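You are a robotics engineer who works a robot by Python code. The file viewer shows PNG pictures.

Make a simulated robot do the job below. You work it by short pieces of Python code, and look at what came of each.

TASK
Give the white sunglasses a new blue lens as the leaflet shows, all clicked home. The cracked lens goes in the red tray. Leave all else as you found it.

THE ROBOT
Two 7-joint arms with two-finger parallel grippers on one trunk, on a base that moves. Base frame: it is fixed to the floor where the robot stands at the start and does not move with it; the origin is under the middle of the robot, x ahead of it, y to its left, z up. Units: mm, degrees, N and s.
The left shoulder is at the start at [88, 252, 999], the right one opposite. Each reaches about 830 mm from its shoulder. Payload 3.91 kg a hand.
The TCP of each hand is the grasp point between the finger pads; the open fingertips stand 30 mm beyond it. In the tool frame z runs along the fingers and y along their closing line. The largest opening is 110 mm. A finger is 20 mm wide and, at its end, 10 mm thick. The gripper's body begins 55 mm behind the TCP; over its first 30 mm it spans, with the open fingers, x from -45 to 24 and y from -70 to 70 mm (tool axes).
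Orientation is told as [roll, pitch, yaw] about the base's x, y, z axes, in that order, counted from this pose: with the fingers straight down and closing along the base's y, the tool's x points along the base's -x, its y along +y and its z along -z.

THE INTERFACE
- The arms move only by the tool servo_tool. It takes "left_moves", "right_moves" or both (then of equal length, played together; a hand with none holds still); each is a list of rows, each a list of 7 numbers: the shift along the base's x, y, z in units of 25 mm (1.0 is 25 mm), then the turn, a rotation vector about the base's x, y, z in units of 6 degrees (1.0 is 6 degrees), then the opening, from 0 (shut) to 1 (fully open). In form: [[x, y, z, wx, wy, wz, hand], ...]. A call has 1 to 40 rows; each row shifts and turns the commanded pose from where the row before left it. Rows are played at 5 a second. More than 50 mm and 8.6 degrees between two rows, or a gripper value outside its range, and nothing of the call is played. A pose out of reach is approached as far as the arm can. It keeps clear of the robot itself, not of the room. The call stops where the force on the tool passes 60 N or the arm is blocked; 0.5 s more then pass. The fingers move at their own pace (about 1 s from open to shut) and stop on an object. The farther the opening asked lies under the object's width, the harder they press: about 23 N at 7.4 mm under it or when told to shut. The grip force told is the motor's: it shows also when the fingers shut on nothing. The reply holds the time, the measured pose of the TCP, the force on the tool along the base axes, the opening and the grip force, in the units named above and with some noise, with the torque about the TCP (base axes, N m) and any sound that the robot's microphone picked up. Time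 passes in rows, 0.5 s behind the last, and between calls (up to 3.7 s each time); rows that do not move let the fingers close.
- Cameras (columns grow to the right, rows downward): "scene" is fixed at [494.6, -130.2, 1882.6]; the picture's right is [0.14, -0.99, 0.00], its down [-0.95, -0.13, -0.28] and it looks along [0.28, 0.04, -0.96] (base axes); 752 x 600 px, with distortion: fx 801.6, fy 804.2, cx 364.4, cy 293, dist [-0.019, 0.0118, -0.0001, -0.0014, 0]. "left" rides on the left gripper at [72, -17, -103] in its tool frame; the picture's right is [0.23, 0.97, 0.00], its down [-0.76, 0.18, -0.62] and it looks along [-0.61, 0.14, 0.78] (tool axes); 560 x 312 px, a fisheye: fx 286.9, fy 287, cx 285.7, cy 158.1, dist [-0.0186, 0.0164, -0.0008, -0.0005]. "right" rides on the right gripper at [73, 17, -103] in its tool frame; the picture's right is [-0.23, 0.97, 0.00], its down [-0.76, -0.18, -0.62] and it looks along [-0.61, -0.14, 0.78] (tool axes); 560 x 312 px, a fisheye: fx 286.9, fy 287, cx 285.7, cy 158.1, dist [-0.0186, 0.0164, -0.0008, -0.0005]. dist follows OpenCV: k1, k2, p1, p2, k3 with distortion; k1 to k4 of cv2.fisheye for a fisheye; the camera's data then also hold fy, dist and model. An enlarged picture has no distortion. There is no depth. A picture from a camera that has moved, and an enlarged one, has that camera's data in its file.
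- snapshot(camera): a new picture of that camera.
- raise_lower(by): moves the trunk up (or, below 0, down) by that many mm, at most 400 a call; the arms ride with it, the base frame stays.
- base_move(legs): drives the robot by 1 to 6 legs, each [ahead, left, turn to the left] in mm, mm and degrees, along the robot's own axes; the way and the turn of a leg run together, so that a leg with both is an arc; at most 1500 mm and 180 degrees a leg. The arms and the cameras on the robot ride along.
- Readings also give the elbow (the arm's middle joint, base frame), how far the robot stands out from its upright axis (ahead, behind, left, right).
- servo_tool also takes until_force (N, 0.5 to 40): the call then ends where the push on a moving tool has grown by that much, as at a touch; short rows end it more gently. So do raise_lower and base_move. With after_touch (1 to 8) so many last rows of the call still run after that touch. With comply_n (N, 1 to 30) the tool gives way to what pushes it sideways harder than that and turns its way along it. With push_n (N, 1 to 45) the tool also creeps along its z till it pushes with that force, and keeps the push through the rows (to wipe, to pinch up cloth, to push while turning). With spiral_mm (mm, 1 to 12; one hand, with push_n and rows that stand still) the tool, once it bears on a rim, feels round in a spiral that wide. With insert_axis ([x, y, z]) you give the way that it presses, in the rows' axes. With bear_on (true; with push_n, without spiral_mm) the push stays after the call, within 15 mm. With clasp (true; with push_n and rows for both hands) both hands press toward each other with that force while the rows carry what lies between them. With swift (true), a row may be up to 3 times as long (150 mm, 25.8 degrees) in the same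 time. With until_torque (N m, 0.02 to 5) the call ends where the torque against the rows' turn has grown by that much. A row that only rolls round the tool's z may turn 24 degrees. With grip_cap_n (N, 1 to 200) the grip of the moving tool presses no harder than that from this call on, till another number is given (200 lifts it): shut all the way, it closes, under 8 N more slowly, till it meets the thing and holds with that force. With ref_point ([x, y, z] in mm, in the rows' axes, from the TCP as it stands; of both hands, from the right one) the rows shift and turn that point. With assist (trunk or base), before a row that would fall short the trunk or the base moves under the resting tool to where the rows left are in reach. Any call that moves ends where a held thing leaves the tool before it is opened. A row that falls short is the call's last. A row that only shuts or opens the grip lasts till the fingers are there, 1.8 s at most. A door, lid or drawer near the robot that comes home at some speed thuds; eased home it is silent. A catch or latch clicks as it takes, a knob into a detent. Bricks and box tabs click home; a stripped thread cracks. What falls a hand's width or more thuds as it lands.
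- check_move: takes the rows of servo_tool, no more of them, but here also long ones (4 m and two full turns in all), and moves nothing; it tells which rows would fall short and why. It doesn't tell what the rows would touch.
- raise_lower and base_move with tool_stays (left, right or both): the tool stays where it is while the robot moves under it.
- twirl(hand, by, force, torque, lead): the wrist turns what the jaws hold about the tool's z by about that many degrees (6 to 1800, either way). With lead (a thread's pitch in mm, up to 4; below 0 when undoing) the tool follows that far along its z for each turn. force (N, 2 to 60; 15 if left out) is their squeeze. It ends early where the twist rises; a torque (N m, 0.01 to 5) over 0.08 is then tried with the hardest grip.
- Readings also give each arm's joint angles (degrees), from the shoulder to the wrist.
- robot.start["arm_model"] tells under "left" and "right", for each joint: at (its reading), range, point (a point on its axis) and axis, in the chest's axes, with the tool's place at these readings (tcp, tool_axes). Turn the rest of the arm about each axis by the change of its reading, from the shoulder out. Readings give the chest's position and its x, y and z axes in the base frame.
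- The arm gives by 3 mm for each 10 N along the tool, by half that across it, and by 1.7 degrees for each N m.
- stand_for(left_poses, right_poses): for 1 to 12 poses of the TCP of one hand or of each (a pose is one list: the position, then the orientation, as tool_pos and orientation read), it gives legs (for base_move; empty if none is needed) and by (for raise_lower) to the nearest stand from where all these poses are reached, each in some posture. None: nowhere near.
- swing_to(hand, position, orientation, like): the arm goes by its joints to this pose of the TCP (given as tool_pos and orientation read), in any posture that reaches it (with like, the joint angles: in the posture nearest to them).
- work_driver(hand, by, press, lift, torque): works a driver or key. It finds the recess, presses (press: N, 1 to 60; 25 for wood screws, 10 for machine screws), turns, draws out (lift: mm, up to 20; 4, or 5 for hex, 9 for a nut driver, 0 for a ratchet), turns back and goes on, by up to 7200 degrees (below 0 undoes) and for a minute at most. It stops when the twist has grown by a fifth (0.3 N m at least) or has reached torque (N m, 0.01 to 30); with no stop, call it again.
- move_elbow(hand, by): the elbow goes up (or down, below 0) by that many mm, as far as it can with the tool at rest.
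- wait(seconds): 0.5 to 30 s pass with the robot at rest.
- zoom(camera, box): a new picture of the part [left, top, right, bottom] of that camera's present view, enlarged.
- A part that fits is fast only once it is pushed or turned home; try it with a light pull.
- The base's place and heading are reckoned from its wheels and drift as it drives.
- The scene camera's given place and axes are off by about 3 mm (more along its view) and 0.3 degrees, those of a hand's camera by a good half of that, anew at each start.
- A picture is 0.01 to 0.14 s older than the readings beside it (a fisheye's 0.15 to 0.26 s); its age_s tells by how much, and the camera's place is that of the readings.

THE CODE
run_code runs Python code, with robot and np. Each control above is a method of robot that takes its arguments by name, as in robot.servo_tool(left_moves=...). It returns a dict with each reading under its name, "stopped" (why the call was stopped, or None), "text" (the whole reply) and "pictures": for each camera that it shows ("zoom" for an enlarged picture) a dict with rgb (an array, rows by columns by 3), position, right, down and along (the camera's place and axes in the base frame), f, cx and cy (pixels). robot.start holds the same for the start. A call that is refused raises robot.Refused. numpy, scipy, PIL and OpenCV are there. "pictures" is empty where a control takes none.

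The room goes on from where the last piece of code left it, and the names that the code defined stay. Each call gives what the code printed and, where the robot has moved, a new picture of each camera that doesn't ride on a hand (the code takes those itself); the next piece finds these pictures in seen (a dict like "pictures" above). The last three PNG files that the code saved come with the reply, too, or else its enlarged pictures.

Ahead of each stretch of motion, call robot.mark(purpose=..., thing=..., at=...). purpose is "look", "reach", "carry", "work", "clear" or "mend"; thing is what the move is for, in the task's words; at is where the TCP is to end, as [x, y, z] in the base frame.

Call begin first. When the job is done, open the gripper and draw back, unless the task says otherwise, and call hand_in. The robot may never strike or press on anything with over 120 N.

Request:
begin()

```text
The code runs in /workdir/runs/start0.
time_s: 0.0
left_tool_pos: [431.4, 12.5, 1134.1]
left_orientation: [-0.1, -0.1, 0.0]
left_wrist_force: [-1.0, 0.8, 0.4]
left_wrist_torque: [0.0, 0.02, -0.01]
left_gripper_width: 110.0
left_grasp_force: 0.0
left_joint angles: [157.0, 9.4, -72.3, 79.8, -60.8, 115.2, -98.0]
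left_elbow: [368.2, 275.5, 1178.6]
right_tool_pos: [348.8, -411.7, 1066.2]
right_orientation: [-0.1, 0.0, 0.0]
right_wrist_force: [0.1, 0.4, -0.2]
right_wrist_torque: [-0.02, 0.02, -0.02]
right_gripper_width: 110.3
right_grasp_force: 0.0
right_joint angles: [45.4, 115.9, 21.5, 114.1, 127.6, -105.2, 32.1]
right_elbow: [88.6, -546.2, 1158.1]
trunk travel left (down, up): [-258.0, 256.0]
robot x, y, heading: [0.6, -0.7, -0.2]
stands out: [480.0, 320.0, 351.0, 626.0]
chest position: [71.5, 0.2, 1010.8]
chest axes: [[0.8114, 0.0, -0.5845], [0.0, 1.0, 0.0], [0.5845, 0.0, 0.8114]]
at 0 s; pictures: scene
```

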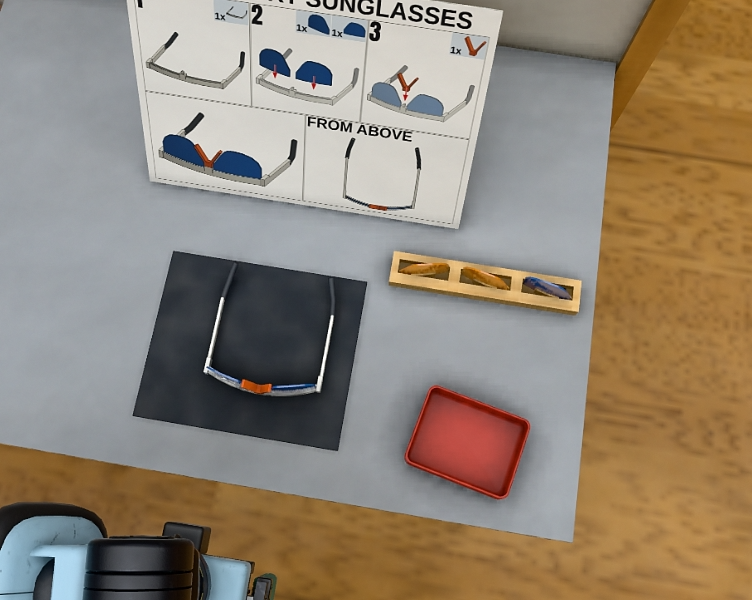

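```python
from PIL import Image
import cv2
print(robot.start.keys())
print(robot.start['arm_model'])
def save(p,name):
    Image.fromarray(np.asarray(p['rgb']).astype(np.uint8)).save(name)
z1=robot.zoom(camera='scene',box=[120,0,510,240])['pictures']['zoom']; save(z1,'a.png')
z2=robot.zoom(camera='scene',box=[180,250,360,420])['pictures']['zoom']; save(z2,'b.png')
z3=robot.zoom(camera='scene',box=[380,230,590,330])['pictures']['zoom']; save(z3,'c.png')
print({k:v for k,v in z1.items() if k!='rgb'}, z1['rgb'].shape)
```

```text
dict_keys(['stopped', 'text', 'time_s', 'left_tool_pos', 'left_orientation', 'left_wrist_force', 'left_wrist_torque', 'left_gripper_width', 'left_grasp_force', 'left_joint angles', 'left_elbow', 'right_tool_pos', 'right_orientation', 'right_wrist_force', 'right_wrist_torque', 'right_gripper_width', 'right_grasp_force', 'right_joint angles', 'right_elbow', 'trunk travel left (down, up)', 'robot x, y, heading', 'stands out', 'chest position', 'chest axes', 'pictures', 'arm_model'])
{'left': {'at': [156.97, 9.44, -72.33, 79.75, -60.78, 115.16, -98.04], 'range': [[-66.0, 170.0], [-23.0, 147.0], [-147.0, 147.0], [2.0, 144.0], [-164.0, 164.0], [-115.0, 115.0], [-172.0, 172.0]], 'point': [[20.0, 182.0, 0.0], [20.0, 252.0, 0.0], [58.5, 268.4, 90.6], [141.9, 278.4, 310.0], [140.1, 200.2, 376.7], [109.5, 13.1, 464.4], [141.7, 13.1, 419.8]], 'axis': [[0.0, -1.0, 0.0], [-0.9203, 0.0, 0.3912], [-0.3859, -0.1641, -0.9078], [0.8964, -0.2994, -0.3269], [0.1461, 0.8957, -0.42], [0.8028, 0.1407, 0.5794], [-0.5853, 0.0009, 0.8108]], 'slides': [False, False, False, False, False, False, False], 'tcp': [220.8, 12.9, 310.4], 'tool_axes': [[-0.8108, -0.0009, -0.5853], [-0.0002, 1.0, -0.0013], [0.5853, -0.0009, -0.8108]]}, 'right': {'at': [45.37, 115.92, 21.47, 114.12, 127.6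, -105.15, 32.15], 'range': [[-66.0, 170.0], [-23.0, 147.0], [-147.0, 147.0], [2.0, 144.0], [-164.0, 164.0], [-115.0, 115.0], [-172.0, 172.0]], 'point': [[20.0, -182.0, 0.0], [20.0, -252.0, 0.0], [-11.0, -341.8, 30.7], [-70.9, -546.5, 129.0], [-24.2, -518.7, 216.2], [82.4, -411.4, 360.4], [114.6, -411.5, 315.8]], 'axis': [[0.0, -1.0, 0.0], [-0.7026, 0.0, -0.7116], [-0.311, -0.8994, 0.3071], [-0.8528, 0.4067, 0.3276], [0.51, 0.5135, 0.6901], [0.4312, -0.8468, 0.3115], [0.5851, -0.0003, -0.8109]], 'slides': [False, False, False, False, False, False, False], 'tcp': [193.5, -411.5, 206.3], 'tool_axes': [[-0.8109, 0.0002, -0.5851], [0.0004, 1.0, -0.0001], [0.5851, -0.0003, -0.8109]]}}
{'position': array([ 494.6, -130.2, 1882.6]), 'right': array([ 0.1402, -0.9901,  0.    ]), 'down': array([-0.9504, -0.1346, -0.2803]), 'along': array([ 0.2775,  0.0393, -0.9599]), 'f': 1541.1, 'cx': 470.6, 'cy': 600.1, 'age_s': 0.093} (599, 752, 3)
at 0 s; pictures: a.png, b.png, c.png
```

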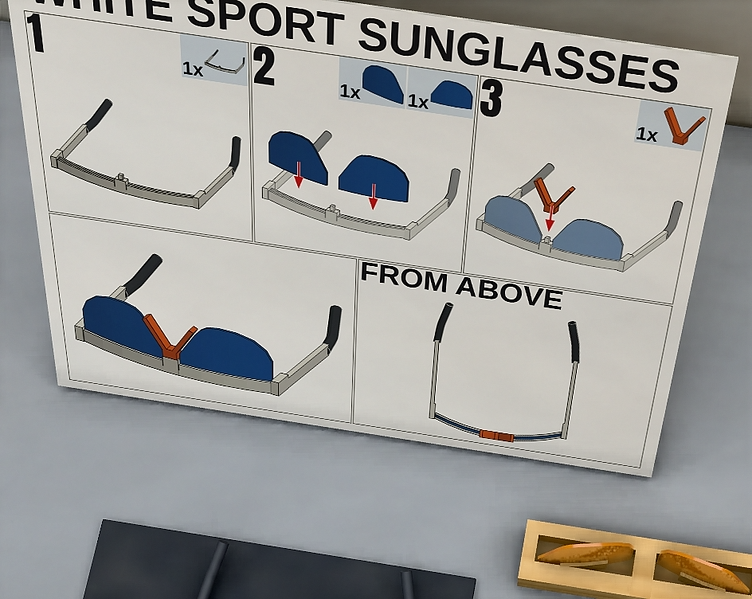

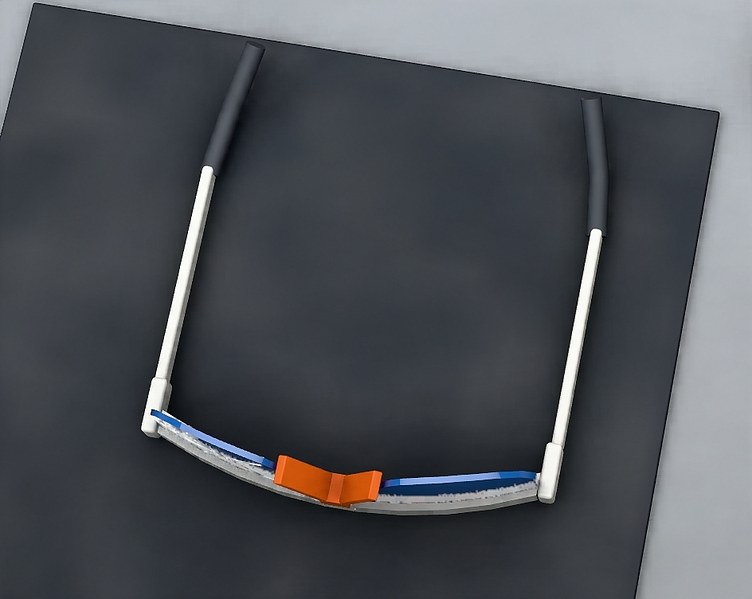

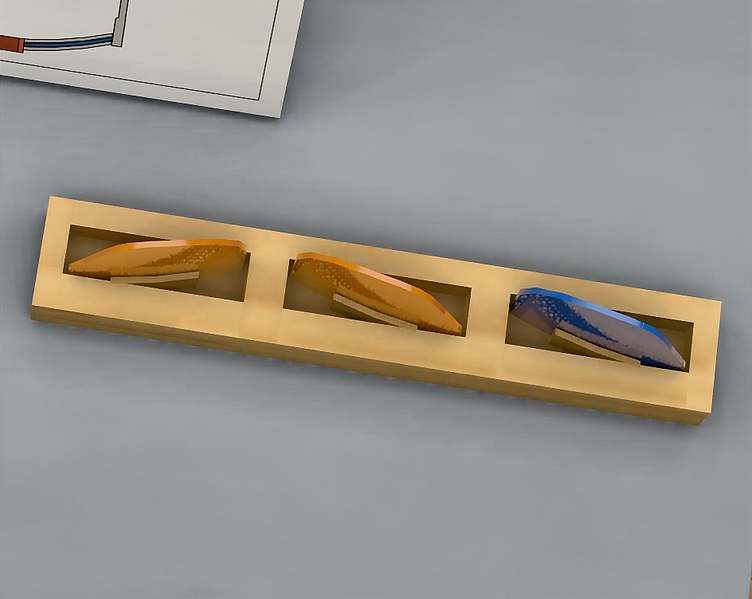

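```python
z1=robot.zoom(camera='scene',box=[245,10,375,115])['pictures']['zoom']; save(z1,'a.png')
z2=robot.zoom(camera='scene',box=[360,25,490,130])['pictures']['zoom']; save(z2,'b.png')
z3=robot.zoom(camera='scene',box=[150,95,305,205])['pictures']['zoom']; save(z3,'c.png')
```

```text
at 0 s; pictures: a.png, b.png, c.png
```

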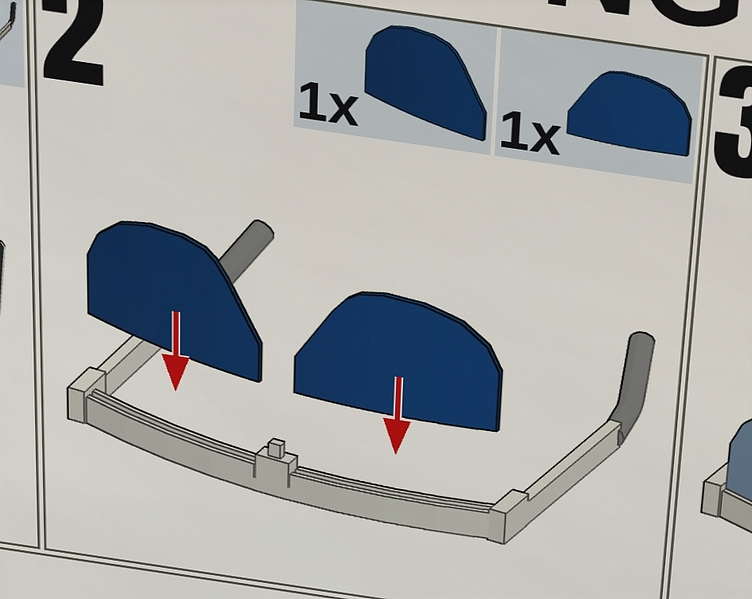

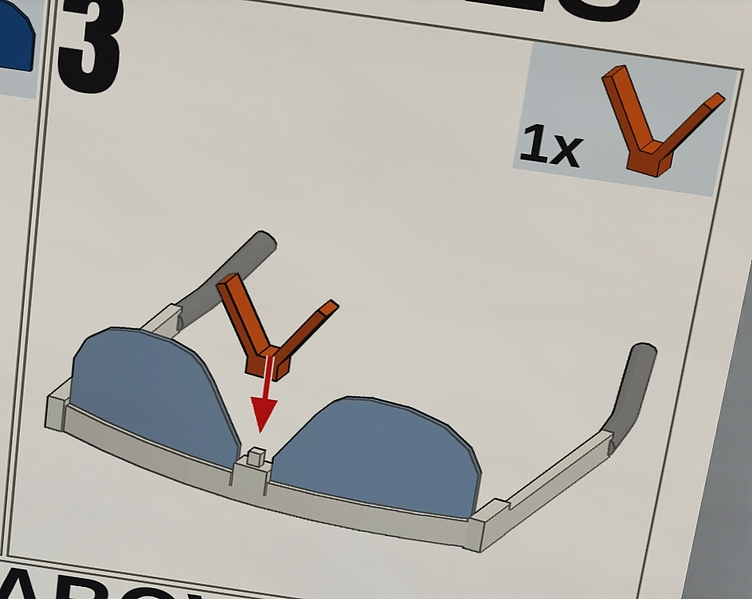

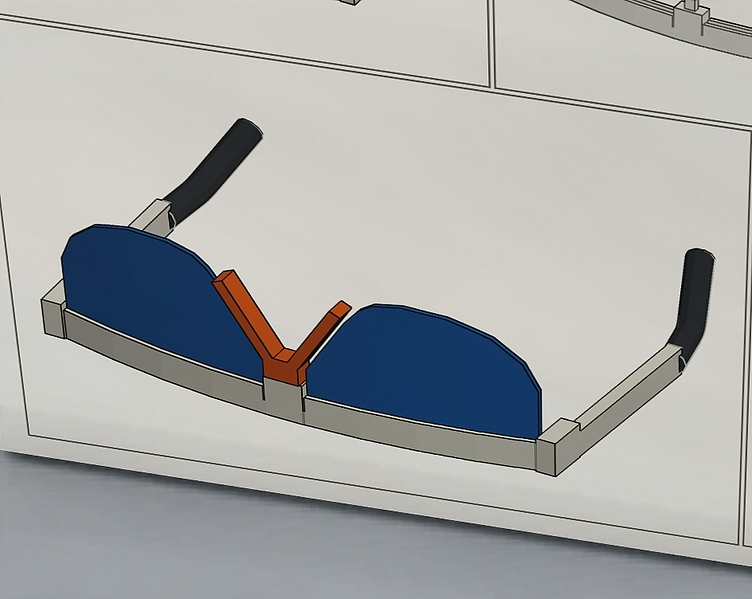

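```python
zg=robot.zoom(camera='scene',box=[200,340,330,420])['pictures']['zoom']; save(zg,'a.png')
zb=robot.zoom(camera='scene',box=[490,250,600,330])['pictures']['zoom']; save(zb,'b.png')
l=robot.snapshot(camera='left')['pictures']['left']; r=robot.snapshot(camera='right')['pictures']['right']
Image.fromarray(np.vstack([l['rgb'],r['rgb']])).save('c.png')
print({k:v for k,v in l.items() if k!='rgb'})
print({k:v for k,v in r.items() if k!='rgb'})
```

```text
{'position': array([ 358.7,   -3.1, 1236.5]), 'right': array([-2.280e-01,  9.736e-01, -9.000e-04]), 'down': array([0.7608, 0.1788, 0.6238]), 'along': array([ 0.6074,  0.1416, -0.7816]), 'f': 286.9, 'cx': 285.7, 'cy': 158.1, 'fy': 287.0, 'dist': array([-0.0186,  0.0164, -0.0008, -0.0005]), 'model': 'fisheye', 'age_s': 0.187}
{'position': array([ 276.7, -394.5, 1169. ]), 'right': array([2.267e-01, 9.740e-01, 6.000e-04]), 'down': array([ 0.7618, -0.1777,  0.6231]), 'along': array([ 0.6069, -0.1409, -0.7822]), 'f': 286.9, 'cx': 285.7, 'cy': 158.1, 'fy': 287.0, 'dist': array([-0.0186,  0.0164, -0.0008, -0.0005]), 'model': 'fisheye', 'age_s': 0.225}
at 0 s; pictures: a.png, b.png, c.png
```

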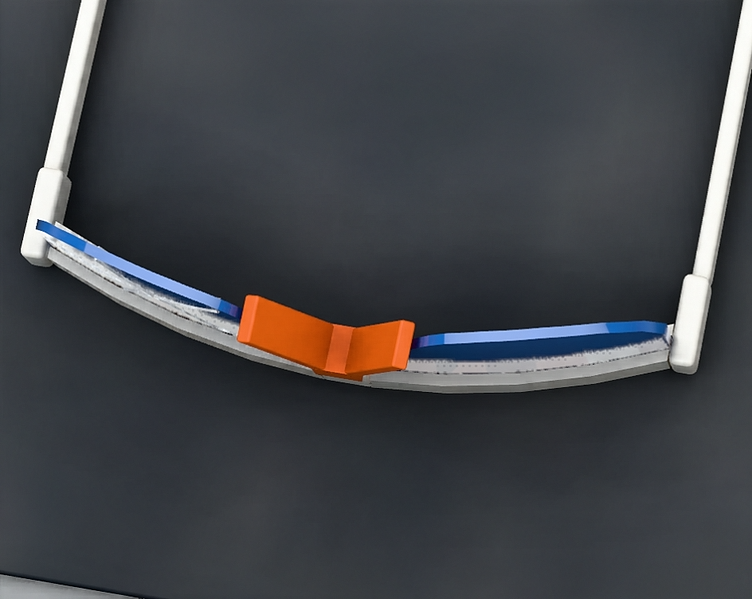

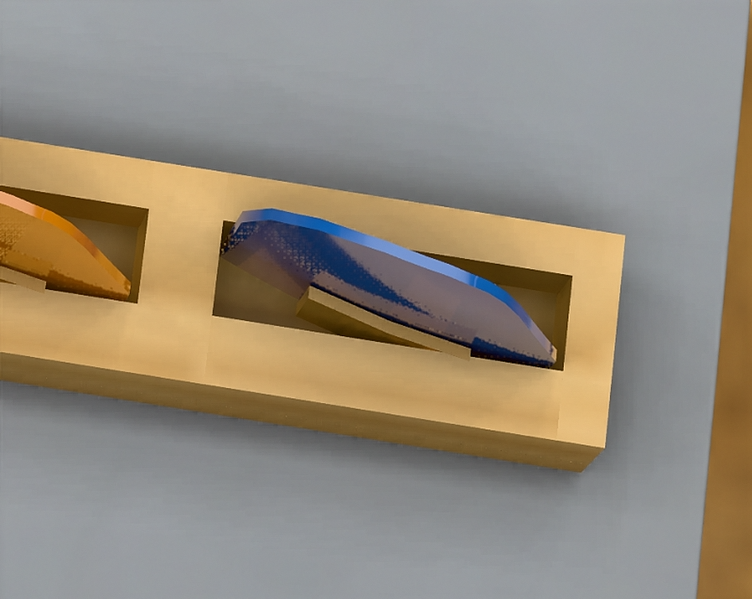

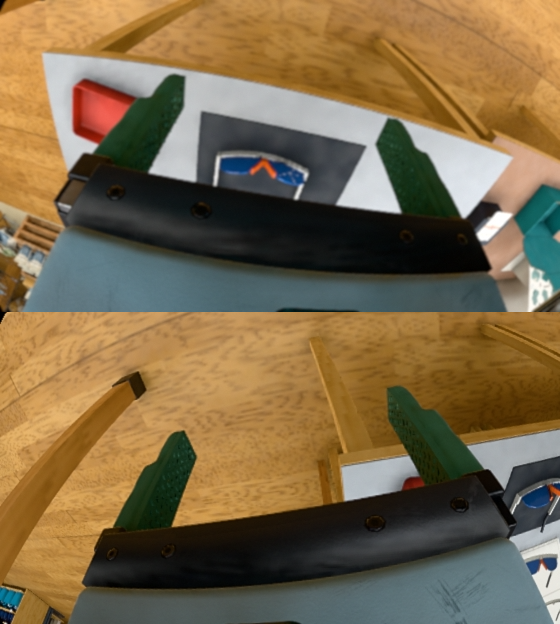

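```python
zl=robot.zoom(camera='left',box=[205,135,320,205])['pictures']['zoom']; save(zl,'a.png')
print({k:v for k,v in zl.items() if k!='rgb'}, zl['rgb'].shape)
zr=robot.zoom(camera='right',box=[490,145,560,225])['pictures']['zoom']; save(zr,'b.png')
print({k:v for k,v in zr.items() if k!='rgb'}, zr['rgb'].shape)
zl2=robot.zoom(camera='left',box=[40,40,400,220])['pictures']['zoom']; save(zl2,'c.png')
print({k:v for k,v in zl2.items() if k!='rgb'}, zl2['rgb'].shape)
print({k:v for k,v in zg.items() if k!='rgb'})
```

```text
{'position': array([ 358.7,   -3.1, 1236.5]), 'right': array([-2.280e-01,  9.736e-01, -9.000e-04]), 'down': array([0.7608, 0.1788, 0.6238]), 'along': array([ 0.6074,  0.1416, -0.7816]), 'f': 1354.4, 'cx': 395.5, 'cy': 221.0, 'age_s': 0.187} (560, 560, 3)
{'position': array([ 276.7, -394.5, 1169. ]), 'right': array([2.267e-01, 9.740e-01, 6.000e-04]), 'down': array([ 0.7618, -0.1777,  0.6231]), 'along': array([ 0.6069, -0.1409, -0.7822]), 'f': 929.5, 'cx': -809.4, 'cy': 144.4, 'age_s': 0.225} (560, 560, 3)
{'position': array([ 358.7,   -3.1, 1236.5]), 'right': array([-2.280e-01,  9.736e-01, -9.000e-04]), 'down': array([0.7608, 0.1788, 0.6238]), 'along': array([ 0.6074,  0.1416, -0.7816]), 'f': 325.0, 'cx': 413.2, 'cy': 330.4, 'age_s': 0.187} (560, 560, 3)
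{'position': array([ 494.6, -130.2, 1882.6]), 'right': array([ 0.1402, -0.9901,  0.    ]), 'down': array([-0.9504, -0.1346, -0.2803]), 'along': array([ 0.2775,  0.0393, -0.9599]), 'f': 4633.2, 'cx': 950.6, 'cy': -202.0, 'age_s': 0.093}
at 0 s; pictures: a.png, b.png, c.png
```

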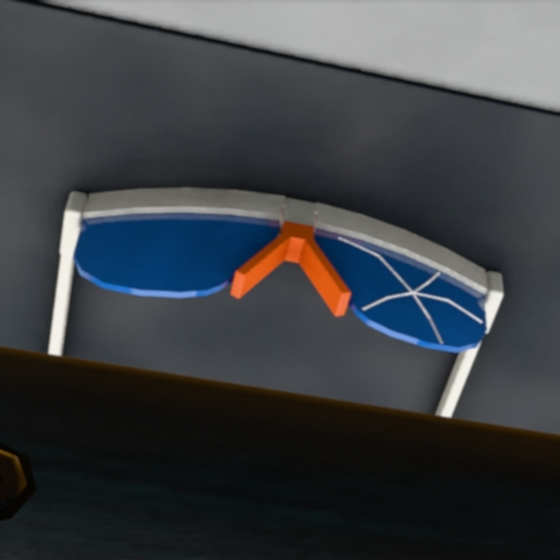

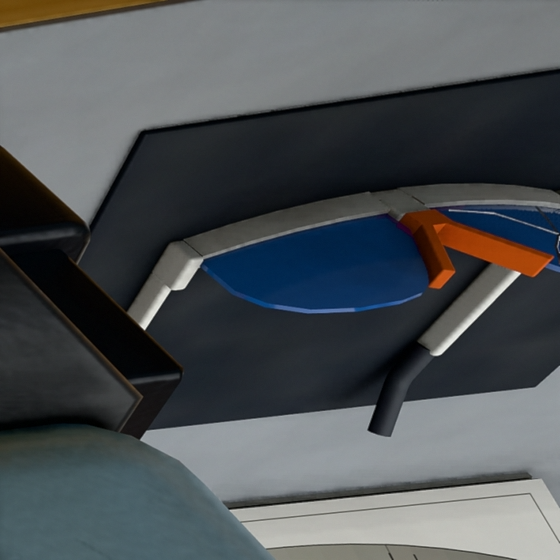

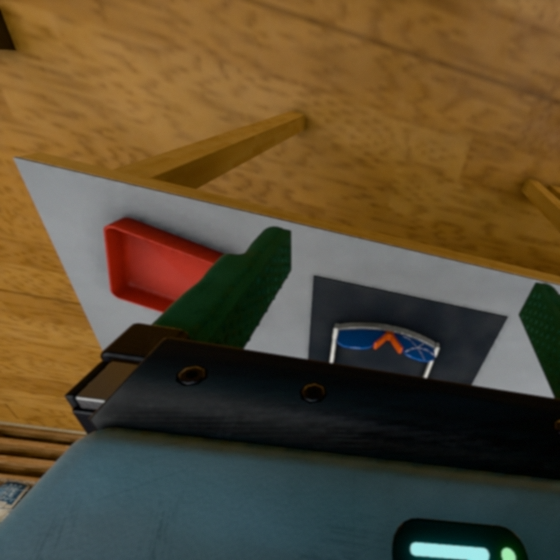

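```python
def ray(p,u,v):
    if p.get('model')=='fisheye':
        K=np.array([[p['f'],0,p['cx']],[0,p['fy'],p['cy']],[0,0,1.]])
        xy=cv2.fisheye.undistortPoints(np.array([[[u,v]]],float),K,np.array(p['dist'],float))[0,0]
    elif 'dist' in p:
        K=np.array([[p['f'],0,p['cx']],[0,p['fy'],p['cy']],[0,0,1.]])
        xy=cv2.undistortPoints(np.array([[[u,v]]],float),K,np.array(p['dist'],float))[0,0]
    else:
        xy=[(u-p['cx'])/p['f'],(v-p['cy'])/p['f']]
    d=np.array(p['along'])+xy[0]*np.array(p['right'])+xy[1]*np.array(p['down'])
    return np.array(p['position'],float),d/np.linalg.norm(d)
def tri(*obs):
    A=np.zeros((3,3));b=np.zeros(3);R=[]
    for p,u,v in obs:
        o,d=ray(p,u,v);M=np.eye(3)-np.outer(d,d);A+=M;b+=M@o;R.append((o,M))
    X=np.linalg.solve(A,b)
    return X.round(1),[round(float(np.linalg.norm(M@(X-o))),1) for o,M in R]
def atz(p,u,v,z):
    o,d=ray(p,u,v);return o+d*(z-o[2])/d[2]
def proj(p,X):
    d=np.array(X,float)-np.array(p['position']);c=np.array([d@p['right'],d@p['down'],d@p['along']])
    if p.get('model')=='fisheye':
        K=np.array([[p['f'],0,p['cx']],[0,p['fy'],p['cy']],[0,0,1.]])
        return cv2.fisheye.projectPoints(c.reshape(1,1,3),np.zeros(3),np.zeros(3),K,np.array(p['dist'],float))[0][0,0]
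    if 'dist' in p:
        K=np.array([[p['f'],0,p['cx']],[0,p['fy'],p['cy']],[0,0,1.]])
        return cv2.projectPoints(c.reshape(1,1,3),np.zeros(3),np.zeros(3),K,np.array(p['dist'],float))[0][0,0]
    return np.array([p['cx']+p['f']*c[0]/c[2],p['cy']+p['f']*c[1]/c[2]])
np.set_printoptions(suppress=True,precision=2,linewidth=160)
S0=robot.start['pictures']['scene']
print('mat near right corner',tri((S0,338,450),(zl2,314,276),(zr,142,130)))
print('mat near left corner',tri((S0,133,415),(zl2,507,316)))
print('table corner',tri((S0,573,541),(zl2,15,158)))
print('nose tip left front',tri((zg,238,341),(zl,344,316),(zr,536,277)))
print('nose tip right front',tri((zg,407,371),(zl,232,294),(zr,430,287)))
print('hinge R front top',tri((zg,684,367),(zl,72,211),(zr,189,253)))
print('hinge L front top',tri((zg,35,255),(zl,496,291)))
def crop(p,box,s,name):
    im=Image.fromarray(p['rgb']).crop(box);im=im.resize((int(im.width*s),int(im.height*s)),Image.BICUBIC);im.save(name)
zl3=robot.zoom(camera='left',box=[235,145,295,190])['pictures']['zoom']; save(zl3,'a.png')
zr3=robot.zoom(camera='right',box=[525,160,560,200])['pictures']['zoom']; save(zr3,'b.png')
zg3=robot.zoom(camera='scene',box=[200,355,280,410])['pictures']['zoom']; save(zg3,'c.png')
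```

```text
mat near right corner (array([580.6, -81. , 878.6]), [4.1, 2.9, 1.5])
mat near left corner (array([586.8, 179.5, 873.9]), [3.0, 3.0])
table corner (array([ 515.9, -381.6,  870.7]), [2.2, 2.2])
nose tip left front (array([637. ,  41. , 928.2]), [4.0, 4.8, 4.0])
nose tip right front (array([635.8,   5.9, 927.8]), [4.3, 5.1, 3.2])
hinge R front top (array([647.3, -46.8, 889.8]), [3.7, 3.1, 0.9])
hinge L front top (array([651.5,  96.9, 887.8]), [3.7, 3.7])
at 0 s; pictures: a.png, b.png, c.png
```

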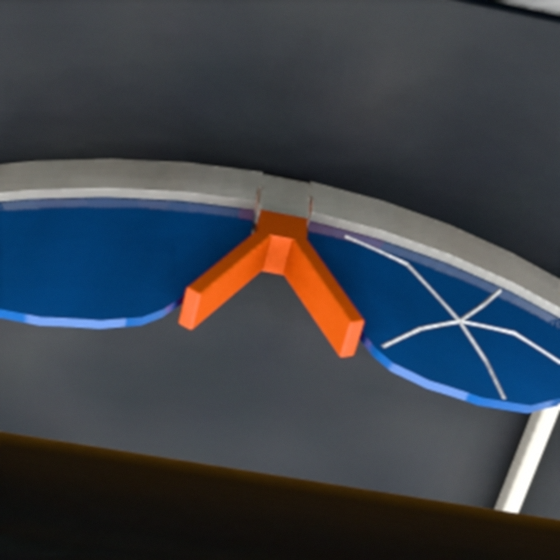

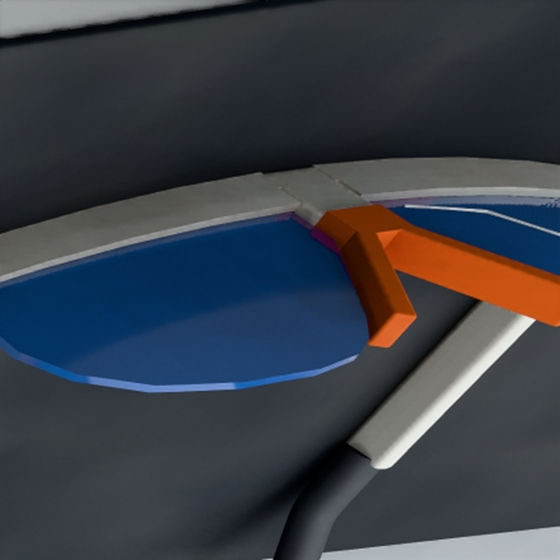

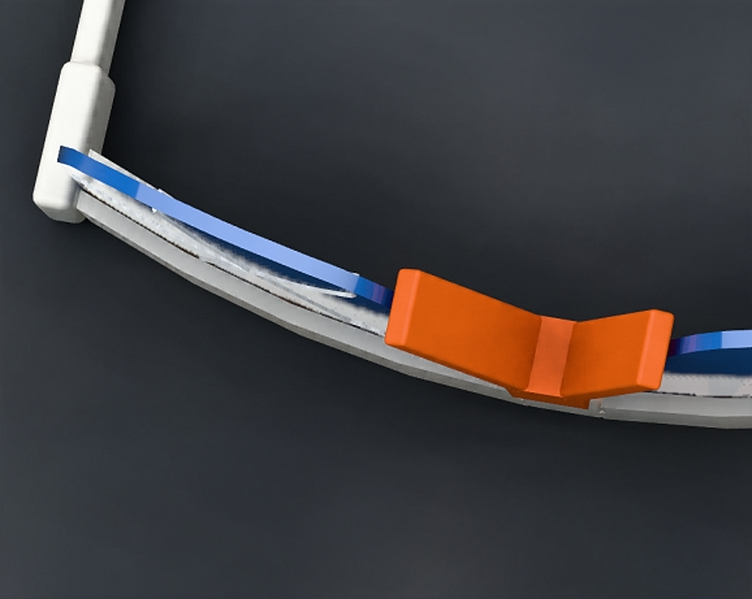

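```python
from scipy.spatial.transform import Rotation as Rot
R0=np.diag([-1.,1,-1])
def RofO(o): return Rot.from_euler('xyz',o,degrees=True).as_matrix()@R0
def OofR(R): return Rot.from_matrix(R@R0).as_euler('xyz',degrees=True)
def tcp_from_tip(tip,o): return np.array(tip,float)-30*RofO(o)[:,2]
def pose(tip,o): return [float(x) for x in list(tcp_from_tip(tip,o))+list(o)]
print('rack lens top',atz(zb,275,213,920),atz(zb,480,283,920),'bottom',atz(zb,222,255,882),atz(zb,550,368,882))
print('tray',[atz(S0,u,v,898) for u,v in [(433,384),(531,421),(506,500),(404,461)]])
print('rack',[atz(S0,u,v,895) for u,v in [(394,251),(581,280),(578,311),(389,283)]])
print('leaflet foot',[atz(S0,u,v,875) for u,v in [(150,181),(459,229)]])
print('mat',[atz(S0,u,v,877) for u,v in [(174,251),(367,282),(338,450),(133,415)]])
print('old lens top',atz(zg3,140,192,922),atz(zg3,355,284,922))
LP=[pose([641,24,900],[0,-20,-90]),pose([647,60,900],[0,-15,-104]),pose([610,-230,915],[0,-20,-90]),pose([690,97,882],[0,-45,0])]
RP=[pose([641,-3,884],[0,-30,97]),pose([785,-335,900],[0,0,76]),pose([785,-335,980],[0,0,76]),pose([647,60,900],[0,0,76]),pose([647,60,960],[0,0,76]),pose([641,24,895],[0,0,90])]
r=robot.stand_for(left_poses=LP,right_poses=RP); print(r['text'])
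for p in LP: print('L',np.round(p),robot.stand_for(left_poses=[p])['text'])
for p in RP: print('R',np.round(p),robot.stand_for(right_poses=[p])['text'])
```

```text
rack lens top [ 822.55 -294.97  920.  ] [ 814.36 -333.48  920.  ] bottom [ 825.65 -292.11  882.  ] [ 811.95 -355.93  882.  ]
tray [array([ 675.2 , -190.52,  898.  ]), array([ 646.66, -314.87,  898.  ]), array([ 549.1 , -293.18,  898.  ]), array([ 577.44, -166.81,  898.  ])]
rack [array([ 841.81, -120.  ,  895.  ]), array([ 836.63, -364.57,  895.  ]), array([ 794.73, -363.45,  895.  ]), array([ 797.8 , -119.27,  895.  ])]
leaflet foot [array([902.15, 223.21, 875.  ]), array([ 891.96, -202.14,  875.  ])]
mat [array([807.21, 169.29, 877.  ]), array([800.63, -90.31, 877.  ]), array([581.04, -85.03, 877.  ]), array([587.54, 175.59, 877.  ])]
old lens top [649.41  74.99 922.  ] [641.5   45.28 922.  ]
legs: [[225.0, 0.0, 0.0]]
by: 100.0
L [641.  34. 928.   0. -20. -90.] legs: [[75.0, 0.0, 0.0]]
by: 0.0
L [ 649.   68.  929.    0.  -15. -104.] legs: [[75.0, -75.0, 0.0]]
by: 0.0
L [ 610. -220.  943.    0.  -20.  -90.] legs: [[150.0, -75.0, 0.0]]
by: 0.0
L [669.  97. 903.   0. -45.   0.] legs: []
by: 0.0
R [643. -18. 910.   0. -30.  97.] legs: [[75.0, 0.0, 0.0]]
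by: 0.0
R [ 785. -335.  930.    0.    0.   76.] legs: [[225.0, 0.0, 0.0]]
by: 0.0
R [ 785. -335. 1010.    0.    0.   76.] legs: [[225.0, -75.0, 0.0]]
by: 0.0
R [647.  60. 930.   0.   0.  76.] legs: [[150.0, 75.0, 0.0]]
by: 0.0
R [647.  60. 990.   0.   0.  76.] legs: [[75.0, 75.0, 0.0], [0.0, 0.0, 15.0]]
by: 0.0
R [641.  24. 925.   0.   0.  90.] legs: [[75.0, 150.0, 0.0]]
by: 0.0
at 0 s; pictures: scene
```

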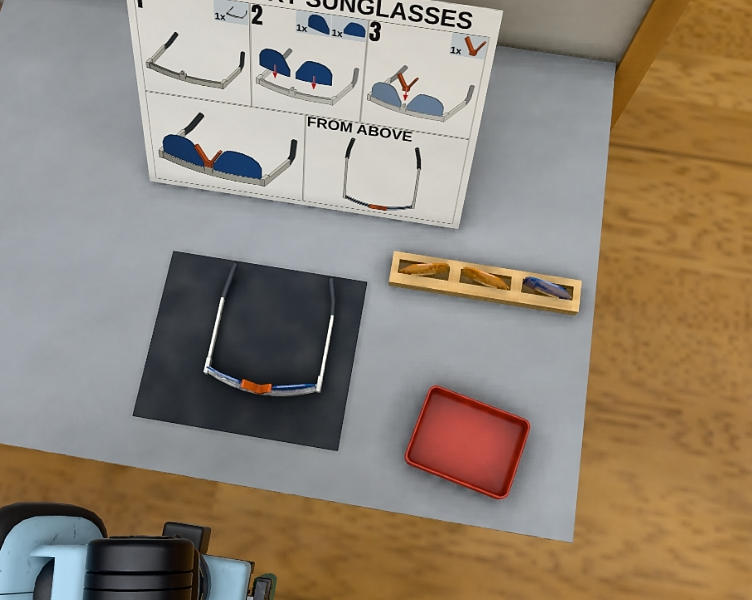

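```python
L0=l; R0pic=robot.snapshot(camera='right')['pictures']['right']
print('right foot',atz(R0pic,315,28,0),atz(zl2,302,120,0),'left foot',atz(zl2,527,185,0))
print('table edge',atz(S0,0,444,875),atz(S0,573,541,875))
for u in (0,140,280,420,559): print(atz(L0,u,0,0),atz(R0pic,u,0,0))
AM=robot.start['arm_model']
def fk(side,q,full=False):
    m=AM[side];T=np.eye(4);pts=[];axs=[]
    for i in range(7):
        p=np.array(m['point'][i]);a=np.array(m['axis'][i]);a=a/np.linalg.norm(a)
        pts.append(T[:3,:3]@p+T[:3,3]);axs.append(T[:3,:3]@a)
        Ri=Rot.from_rotvec(a*np.radians(q[i]-m['at'][i])).as_matrix()
        Ti=np.eye(4);Ti[:3,:3]=Ri;Ti[:3,3]=p-Ri@p;T=T@Ti
    P=T[:3,:3]@np.array(m['tcp'])+T[:3,3];Rr=T[:3,:3]@np.array(m['tool_axes']).T
    return (P,Rr,np.array(pts),np.array(axs)) if full else (P,Rr)
C=np.array(robot.start['chest axes']).T;cp=np.array(robot.start['chest position'])
for s in ('left','right'):
    P,Rr,pts,axs=fk(s,AM[s]['at'],True);print(s,C@P+cp,(C@Rr).round(2));print((pts@C.T+cp).round(0))
RP[1]=pose([818,-322,900],[0,0,76]);RP[2]=pose([818,-322,970],[0,0,76])
r=robot.stand_for(left_poses=LP,right_poses=RP); print(r['text'])
r=robot.stand_for(right_poses=RP[1:3]); print(r['text'])
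r=robot.stand_for(left_poses=LP,right_poses=[RP[0]]+RP[3:]); print(r['text'])
a=robot.zoom(camera='right',box=[250,0,560,200])['pictures']['zoom']; save(a,'a.png')
b=robot.zoom(camera='scene',box=[0,440,320,600])['pictures']['zoom']; save(b,'b.png'); zhand0=b
```

```text
right foot [ 553.92 -336.43    0.  ] [ 559.94 -323.69    0.  ] left foot [576.86 466.     0.  ]
table edge [529.11 332.39 875.  ] [ 513.84 -381.63  875.  ]
[  567.84 -1632.44     0.  ] [ -227.92 -1858.72     0.  ]
[ 591.17 -616.28    0.  ] [  216.39 -1009.3      0.  ]
[509.83   6.95   0.  ] [ 408.29 -447.44    0.  ]
[318.25 593.23   0.  ] [491.48 130.11   0.  ]
[-112.22 1435.02    0.  ] [ 479.23 1026.37    0.  ]
left [ 432.09   13.1  1133.6 ] [[-1. -0.  0.]
 [-0.  1. -0.]
 [-0. -0. -1.]]
[[  88.  182.  999.]
 [  88.  252.  999.]
 [ 172.  269. 1050.]
 [ 368.  279. 1179.]
 [ 405.  200. 1235.]
 [ 432.   13. 1324.]
 [ 432.   13. 1269.]]
right [ 349.09 -411.3  1065.09] [[-1.  0.  0.]
 [ 0.  1. -0.]
 [-0. -0. -1.]]
[[  88. -182.  999.]
 [  88. -252.  999.]
 [  81. -342. 1042.]
 [  89. -546. 1157.]
 [ 178. -518. 1200.]
 [ 349. -411. 1255.]
 [ 349. -411. 1200.]]
legs: [[225.0, 0.0, 0.0]]
by: 100.0
legs: [[300.0, 0.0, 0.0]]
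by: 0.0
legs: [[225.0, 0.0, 0.0]]
by: 100.0
at 0 s; pictures: scene, a.png, b.png
```

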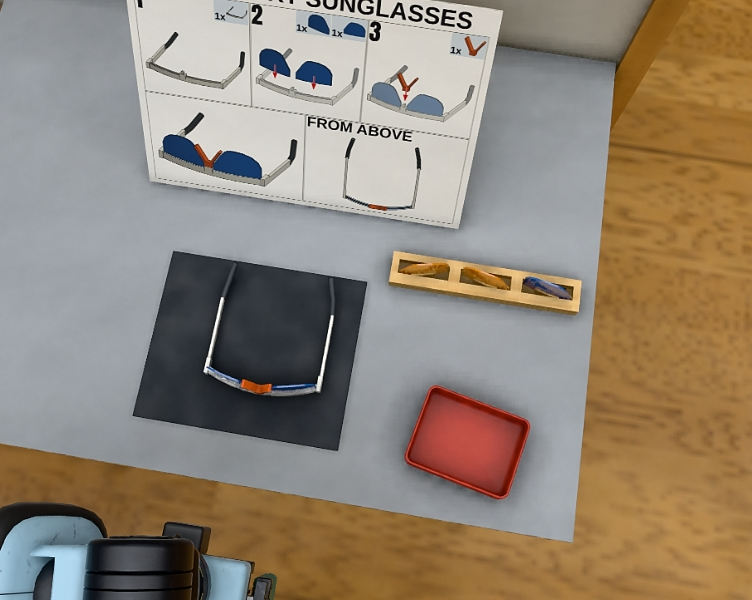

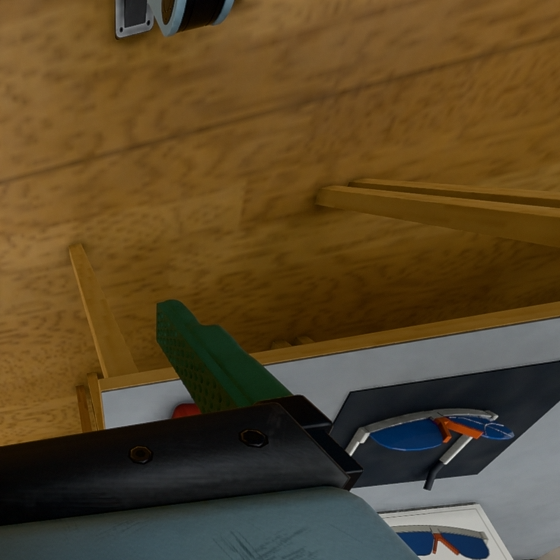

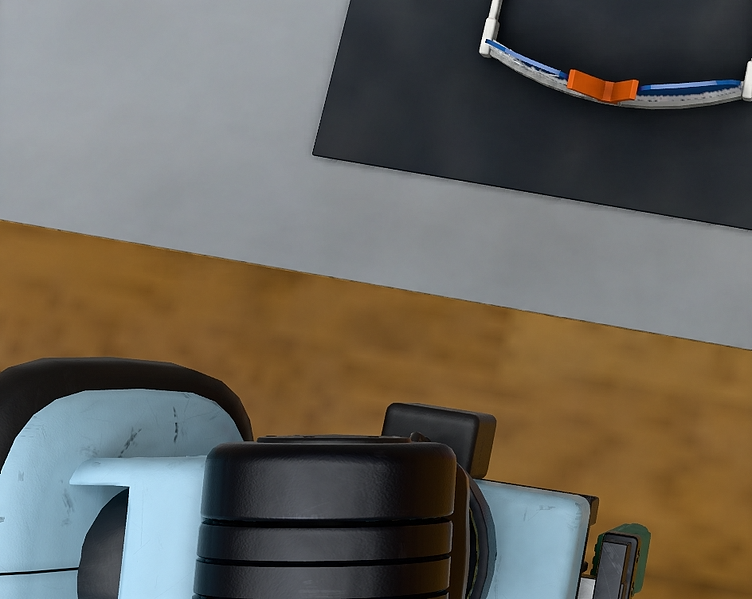

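```python
for uv,z in [((165,35),0),((165,35),70),((215,26),70),((215,26),140),((118,37),0),((118,37),50),((150,32),100)]: print(uv,z,atz(a,*uv,z))
print('leg',atz(a,68,250,0),atz(a,83,243,0))
from scipy.optimize import least_squares
def ik(side,P,Rr,cp,C,q0,wreg=0.0):
    lo,hi=np.array(AM[side]['range']).T
    Pc=C.T@(np.array(P)-cp);Rc=C.T@Rr;mid=(lo+hi)/2
    def f(q):
        p,R=fk(side,q)
        return np.r_[p-Pc,300*Rot.from_matrix(R@Rc.T).as_rotvec(),wreg*((q-mid)/((hi-lo)/2))**4]
    s=least_squares(f,np.clip(q0,lo+.1,hi-.1),bounds=(lo,hi),max_nfev=60)
    return s.x,np.linalg.norm(f(s.x)[:6]),np.min(np.r_[s.x-lo,hi-s.x])
for dx,dz in [(225,100)]:
  for side,PP in (('left',LP),('right',RP)):
    for p in PP:
        c=cp+[dx,0,dz]
        q,e,m=ik(side,p[:3],RofO(p[3:]),c,C,np.array(AM[side]['at']),2.0)
        pts=fk(side,q,True)[2]
        print(side,np.round(p),q.round(0),round(e,1),round(m),'elbow',(C@pts[3]+c).round(0))
```

```text
(165, 35) 0 [113.18 -34.84   0.  ]
(165, 35) 70 [122.97 -56.37  70.  ]
(215, 26) 70 [135.38  58.32  70.  ]
(215, 26) 140 [144.38  29.47 140.  ]
(118, 37) 0 [  89.47 -151.44    0.  ]
(118, 37) 50 [  97.48 -161.84   50.  ]
(150, 32) 100 [114.61 -99.52 100.  ]
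leg [ 554.4  -362.83    0.  ] [ 543.9  -307.16    0.  ]
left [641.  34. 928.   0. -20. -90.] [ 135.   31.  -99.  126.  -90.   63. -172.] 23.6 0 elbow [ 610.  398. 1145.]
left [ 649.   68.  929.    0.  -15. -104.] [ 170.   14. -139.  133.  -91.   23. -172.] 77.2 0 elbow [ 563.  315. 1311.]
left [ 610. -220.  943.    0.  -20.  -90.] [ 129.  -12.  -89.   87.  -91.   71. -170.] 0.0 2 elbow [ 631.  153. 1116.]
left [669.  97. 903.   0. -45.   0.] [ 136.   26. -114.  140. -139.   92.  -60.] 0.0 4 elbow [ 621.  374. 1143.]
right [643. -18. 910.   0. -30.  97.] [-46. 147.  76. 121.  98. -49. -14.] 0.0 0 elbow [ 604. -411. 1134.]
right [ 818. -322.  930.    0.    0.   76.] [-35. 134.  63.  86. 105. -79. -41.] 0.0 13 elbow [ 553. -472. 1170.]
right [ 818. -322. 1000.    0.    0.   76.] [-28. 135.  65.  83. 108. -87. -42.] 0.0 12 elbow [ 547. -469. 1198.]
right [647.  60. 930.   0.   0.  76.] [-52. 147.  90. 124.  91. -76.  15.] 136.4 0 elbow [ 608. -408. 1113.]
right [647.  60. 990.   0.   0.  76.] [-41. 147.  90. 123. 102. -76.  14.] 137.0 0 elbow [ 601. -408. 1165.]
right [641.  24. 925.   0.   0.  90.] [-52. 147.  90. 124.  91. -79.   1.] 105.5 0 elbow [ 608. -408. 1111.]
at 0 s; pictures: none, as the robot has not moved
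```

```python
zb2=robot.zoom(camera='scene',box=[510,258,590,318])['pictures']['zoom']; save(zb2,'a.png')
zg4=robot.zoom(camera='scene',box=[250,360,330,415])['pictures']['zoom']; save(zg4,'b.png')
LP=[pose([647,58,900],[0,50,76]),pose([647,58,970],[0,50,76]),pose([610,-240,915],[0,40,90]),pose([660,97,897],[0,50,100])]
RP=[pose([641,24,895],[0,0,90]),pose([641,24,960],[0,0,90]),pose([705,24,880],[0,0,90]),pose([818,-322,900],[0,0,76]),pose([818,-322,960],[0,0,76]),pose([647,60,900],[0,0,76]),pose([647,60,960],[0,0,76])]
r=robot.stand_for(left_poses=LP,right_poses=RP); print(r['text'])
def table(dx,dy,dz,C=C,cp=cp):
  for side,PP,q0 in (('left',LP,[130,30,-100,110,-90,50,0]),('right',RP,[130,20,-100,110,90,-70,0])):
    for p in PP:
        c=cp+[dx,dy,dz]
        q,e,m=ik(side,p[:3],RofO(p[3:]),c,C,np.array(q0,float),2.0)
        pts=fk(side,q,True)[2]
        print(side,np.round(p),q.round(0),round(e,1),round(m),'elbow',(C@pts[3]+c).round(0))
table(240,0,130)
```

```text
legs: [[300.0, -75.0, 0.0]]
by: 100.0
left [653.  80. 919.   0.  50.  76.] [101.  51. -77. 120. -72.  54. -48.] 0.0 24 elbow [ 541.  493. 1038.]
left [653.  80. 989.   0.  50.  76.] [105.  51. -69. 122. -68.  61. -41.] 0.0 22 elbow [ 549.  492. 1057.]
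left [ 610. -221.  938.    0.   40.   90.] [ 115.   -3.  -89.  101. -110.   55.   17.] 0.0 20 elbow [ 654.  207. 1071.]
left [656. 120. 916.   0.  50. 100.] [ 88.  61. -65. 132. -94.  46. -20.] 0.0 12 elbow [ 479.  531. 1026.]
right [641.  24. 925.   0.   0.  90.] [130.  10. -97. 110.  92. -83.   9.] 0.0 32 elbow [ 660. -282. 1152.]
right [641.  24. 990.   0.   0.  90.] [137.  11. -92. 109. 100. -87.   8.] 0.0 28 elbow [ 654. -284. 1193.]
right [705.  24. 910.   0.   0.  90.] [128.  10. -97.  97.  91. -83.  -3.] 0.0 32 elbow [ 661. -279. 1137.]
right [ 818. -322.  930.    0.    0.   76.] [127.  51. -94.  90.  91. -87. -37.] 0.0 28 elbow [ 560. -491. 1134.]
right [ 818. -322.  990.    0.    0.   76.] [135.  51. -95.  89.  96. -92. -37.] 0.0 23 elbow [ 560. -490. 1164.]
right [647.  60. 930.   0.   0.  76.] [130.   4. -96. 103.  93. -83.  22.] 0.0 27 elbow [ 661. -246. 1153.]
right [647.  60. 990.   0.   0.  76.] [137.   5. -92. 102. 101. -87.  21.] 0.0 28 elbow [ 656. -248. 1192.]
at 0 s; pictures: scene, a.png, b.png
```

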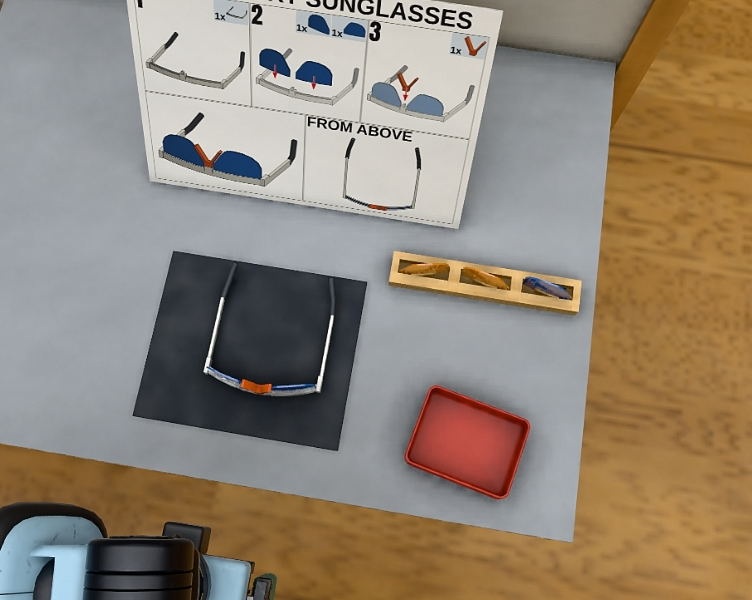

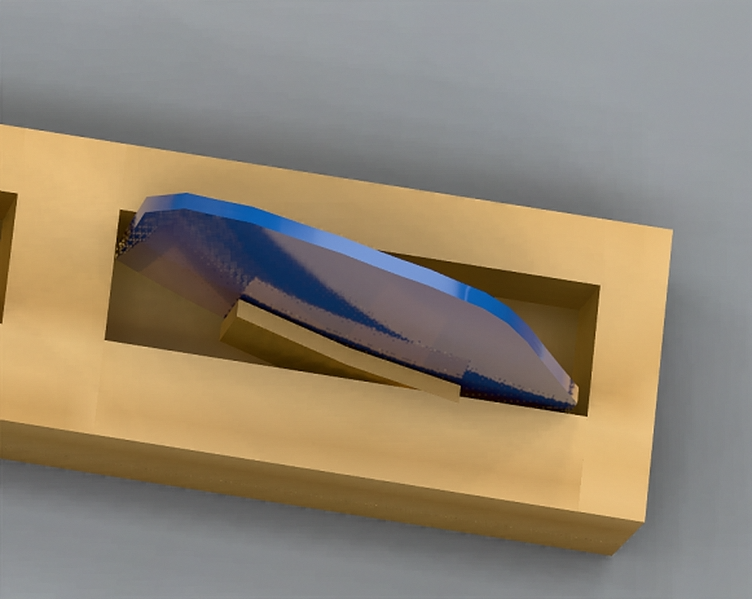

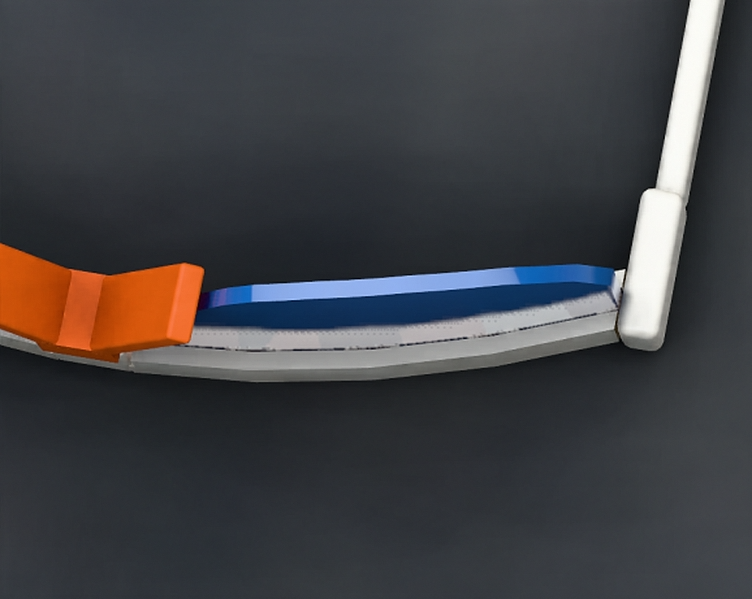

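```python
def sf(L=None,R=None):
    k={}
    if L:k['left_poses']=L
    if R:k['right_poses']=R
    return robot.stand_for(**k)['text'].replace('\n',' ')
print('no tray',sf([LP[0],LP[1],LP[3]],RP))
print('right only',sf(None,RP))
print('tray only',sf([LP[2]]))
for tp in [pose([610,-225,910],[0,50,76]),pose([612,-225,910],[0,50,90]),pose([612,-225,910],[0,50,110]),pose([612,-225,910],[0,45,130])]:
    print(np.round(tp),sf([LP[0],LP[1],LP[3],tp],RP),'|',sf([tp]))
def rows_to(P0,R0_,P1,R1,n,g):
    d=(np.array(P1)-P0)/25/n;w=np.degrees(Rot.from_matrix(R1@R0_.T).as_rotvec())/6/n
    return [[*map(float,d),*map(float,w),g]]*n
s=robot.start
print(robot.check_move(left_moves=rows_to(np.array(s['left_tool_pos']),RofO(s['left_orientation']),[610-240,-221,938-130+100],RofO([0,45,90]),10,1))['text'])
print(robot.check_move(right_moves=rows_to(np.array(s['right_tool_pos']),RofO(s['right_orientation']),[400,0,850],RofO([0,0,90]),10,1))['text'])
```

```text
no tray legs: [[300.0, 150.0, 0.0]] by: 0.0
right only legs: [[300.0, 150.0, 0.0]] by: 0.0
tray only legs: [[150.0, -75.0, 0.0]] by: 0.0
[ 616. -203.  929.    0.   50.   76.] legs: [[300.0, 0.0, 0.0]] by: 100.0 | legs: [[150.0, -75.0, 0.0]] by: 0.0
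[ 612. -202.  929.    0.   50.   90.] legs: [[300.0, 0.0, 0.0]] by: 100.0 | legs: [[75.0, -75.0, 0.0]] by: 0.0
[ 604. -203.  929.    0.   50.  110.] legs: [[300.0, 0.0, 0.0]] by: 100.0 | legs: [[75.0, 0.0, 0.0]] by: 0.0
[ 598. -209.  931.    0.   45.  130.] legs: [[300.0, 0.0, 0.0]] by: 100.0 | legs: [[0.0, -75.0, 0.0]] by: 0.0
every row is in reach
right hand would fall short: row 8, 9, 10 (row 8: joint 2 at its end (1 is at the shoulder); short by 21.0 mm and 4.0 degrees; another posture of the arm reaches the last pose; with assist the robot looks for a place from which the rows are in reach)
at 0 s; pictures: scene
```

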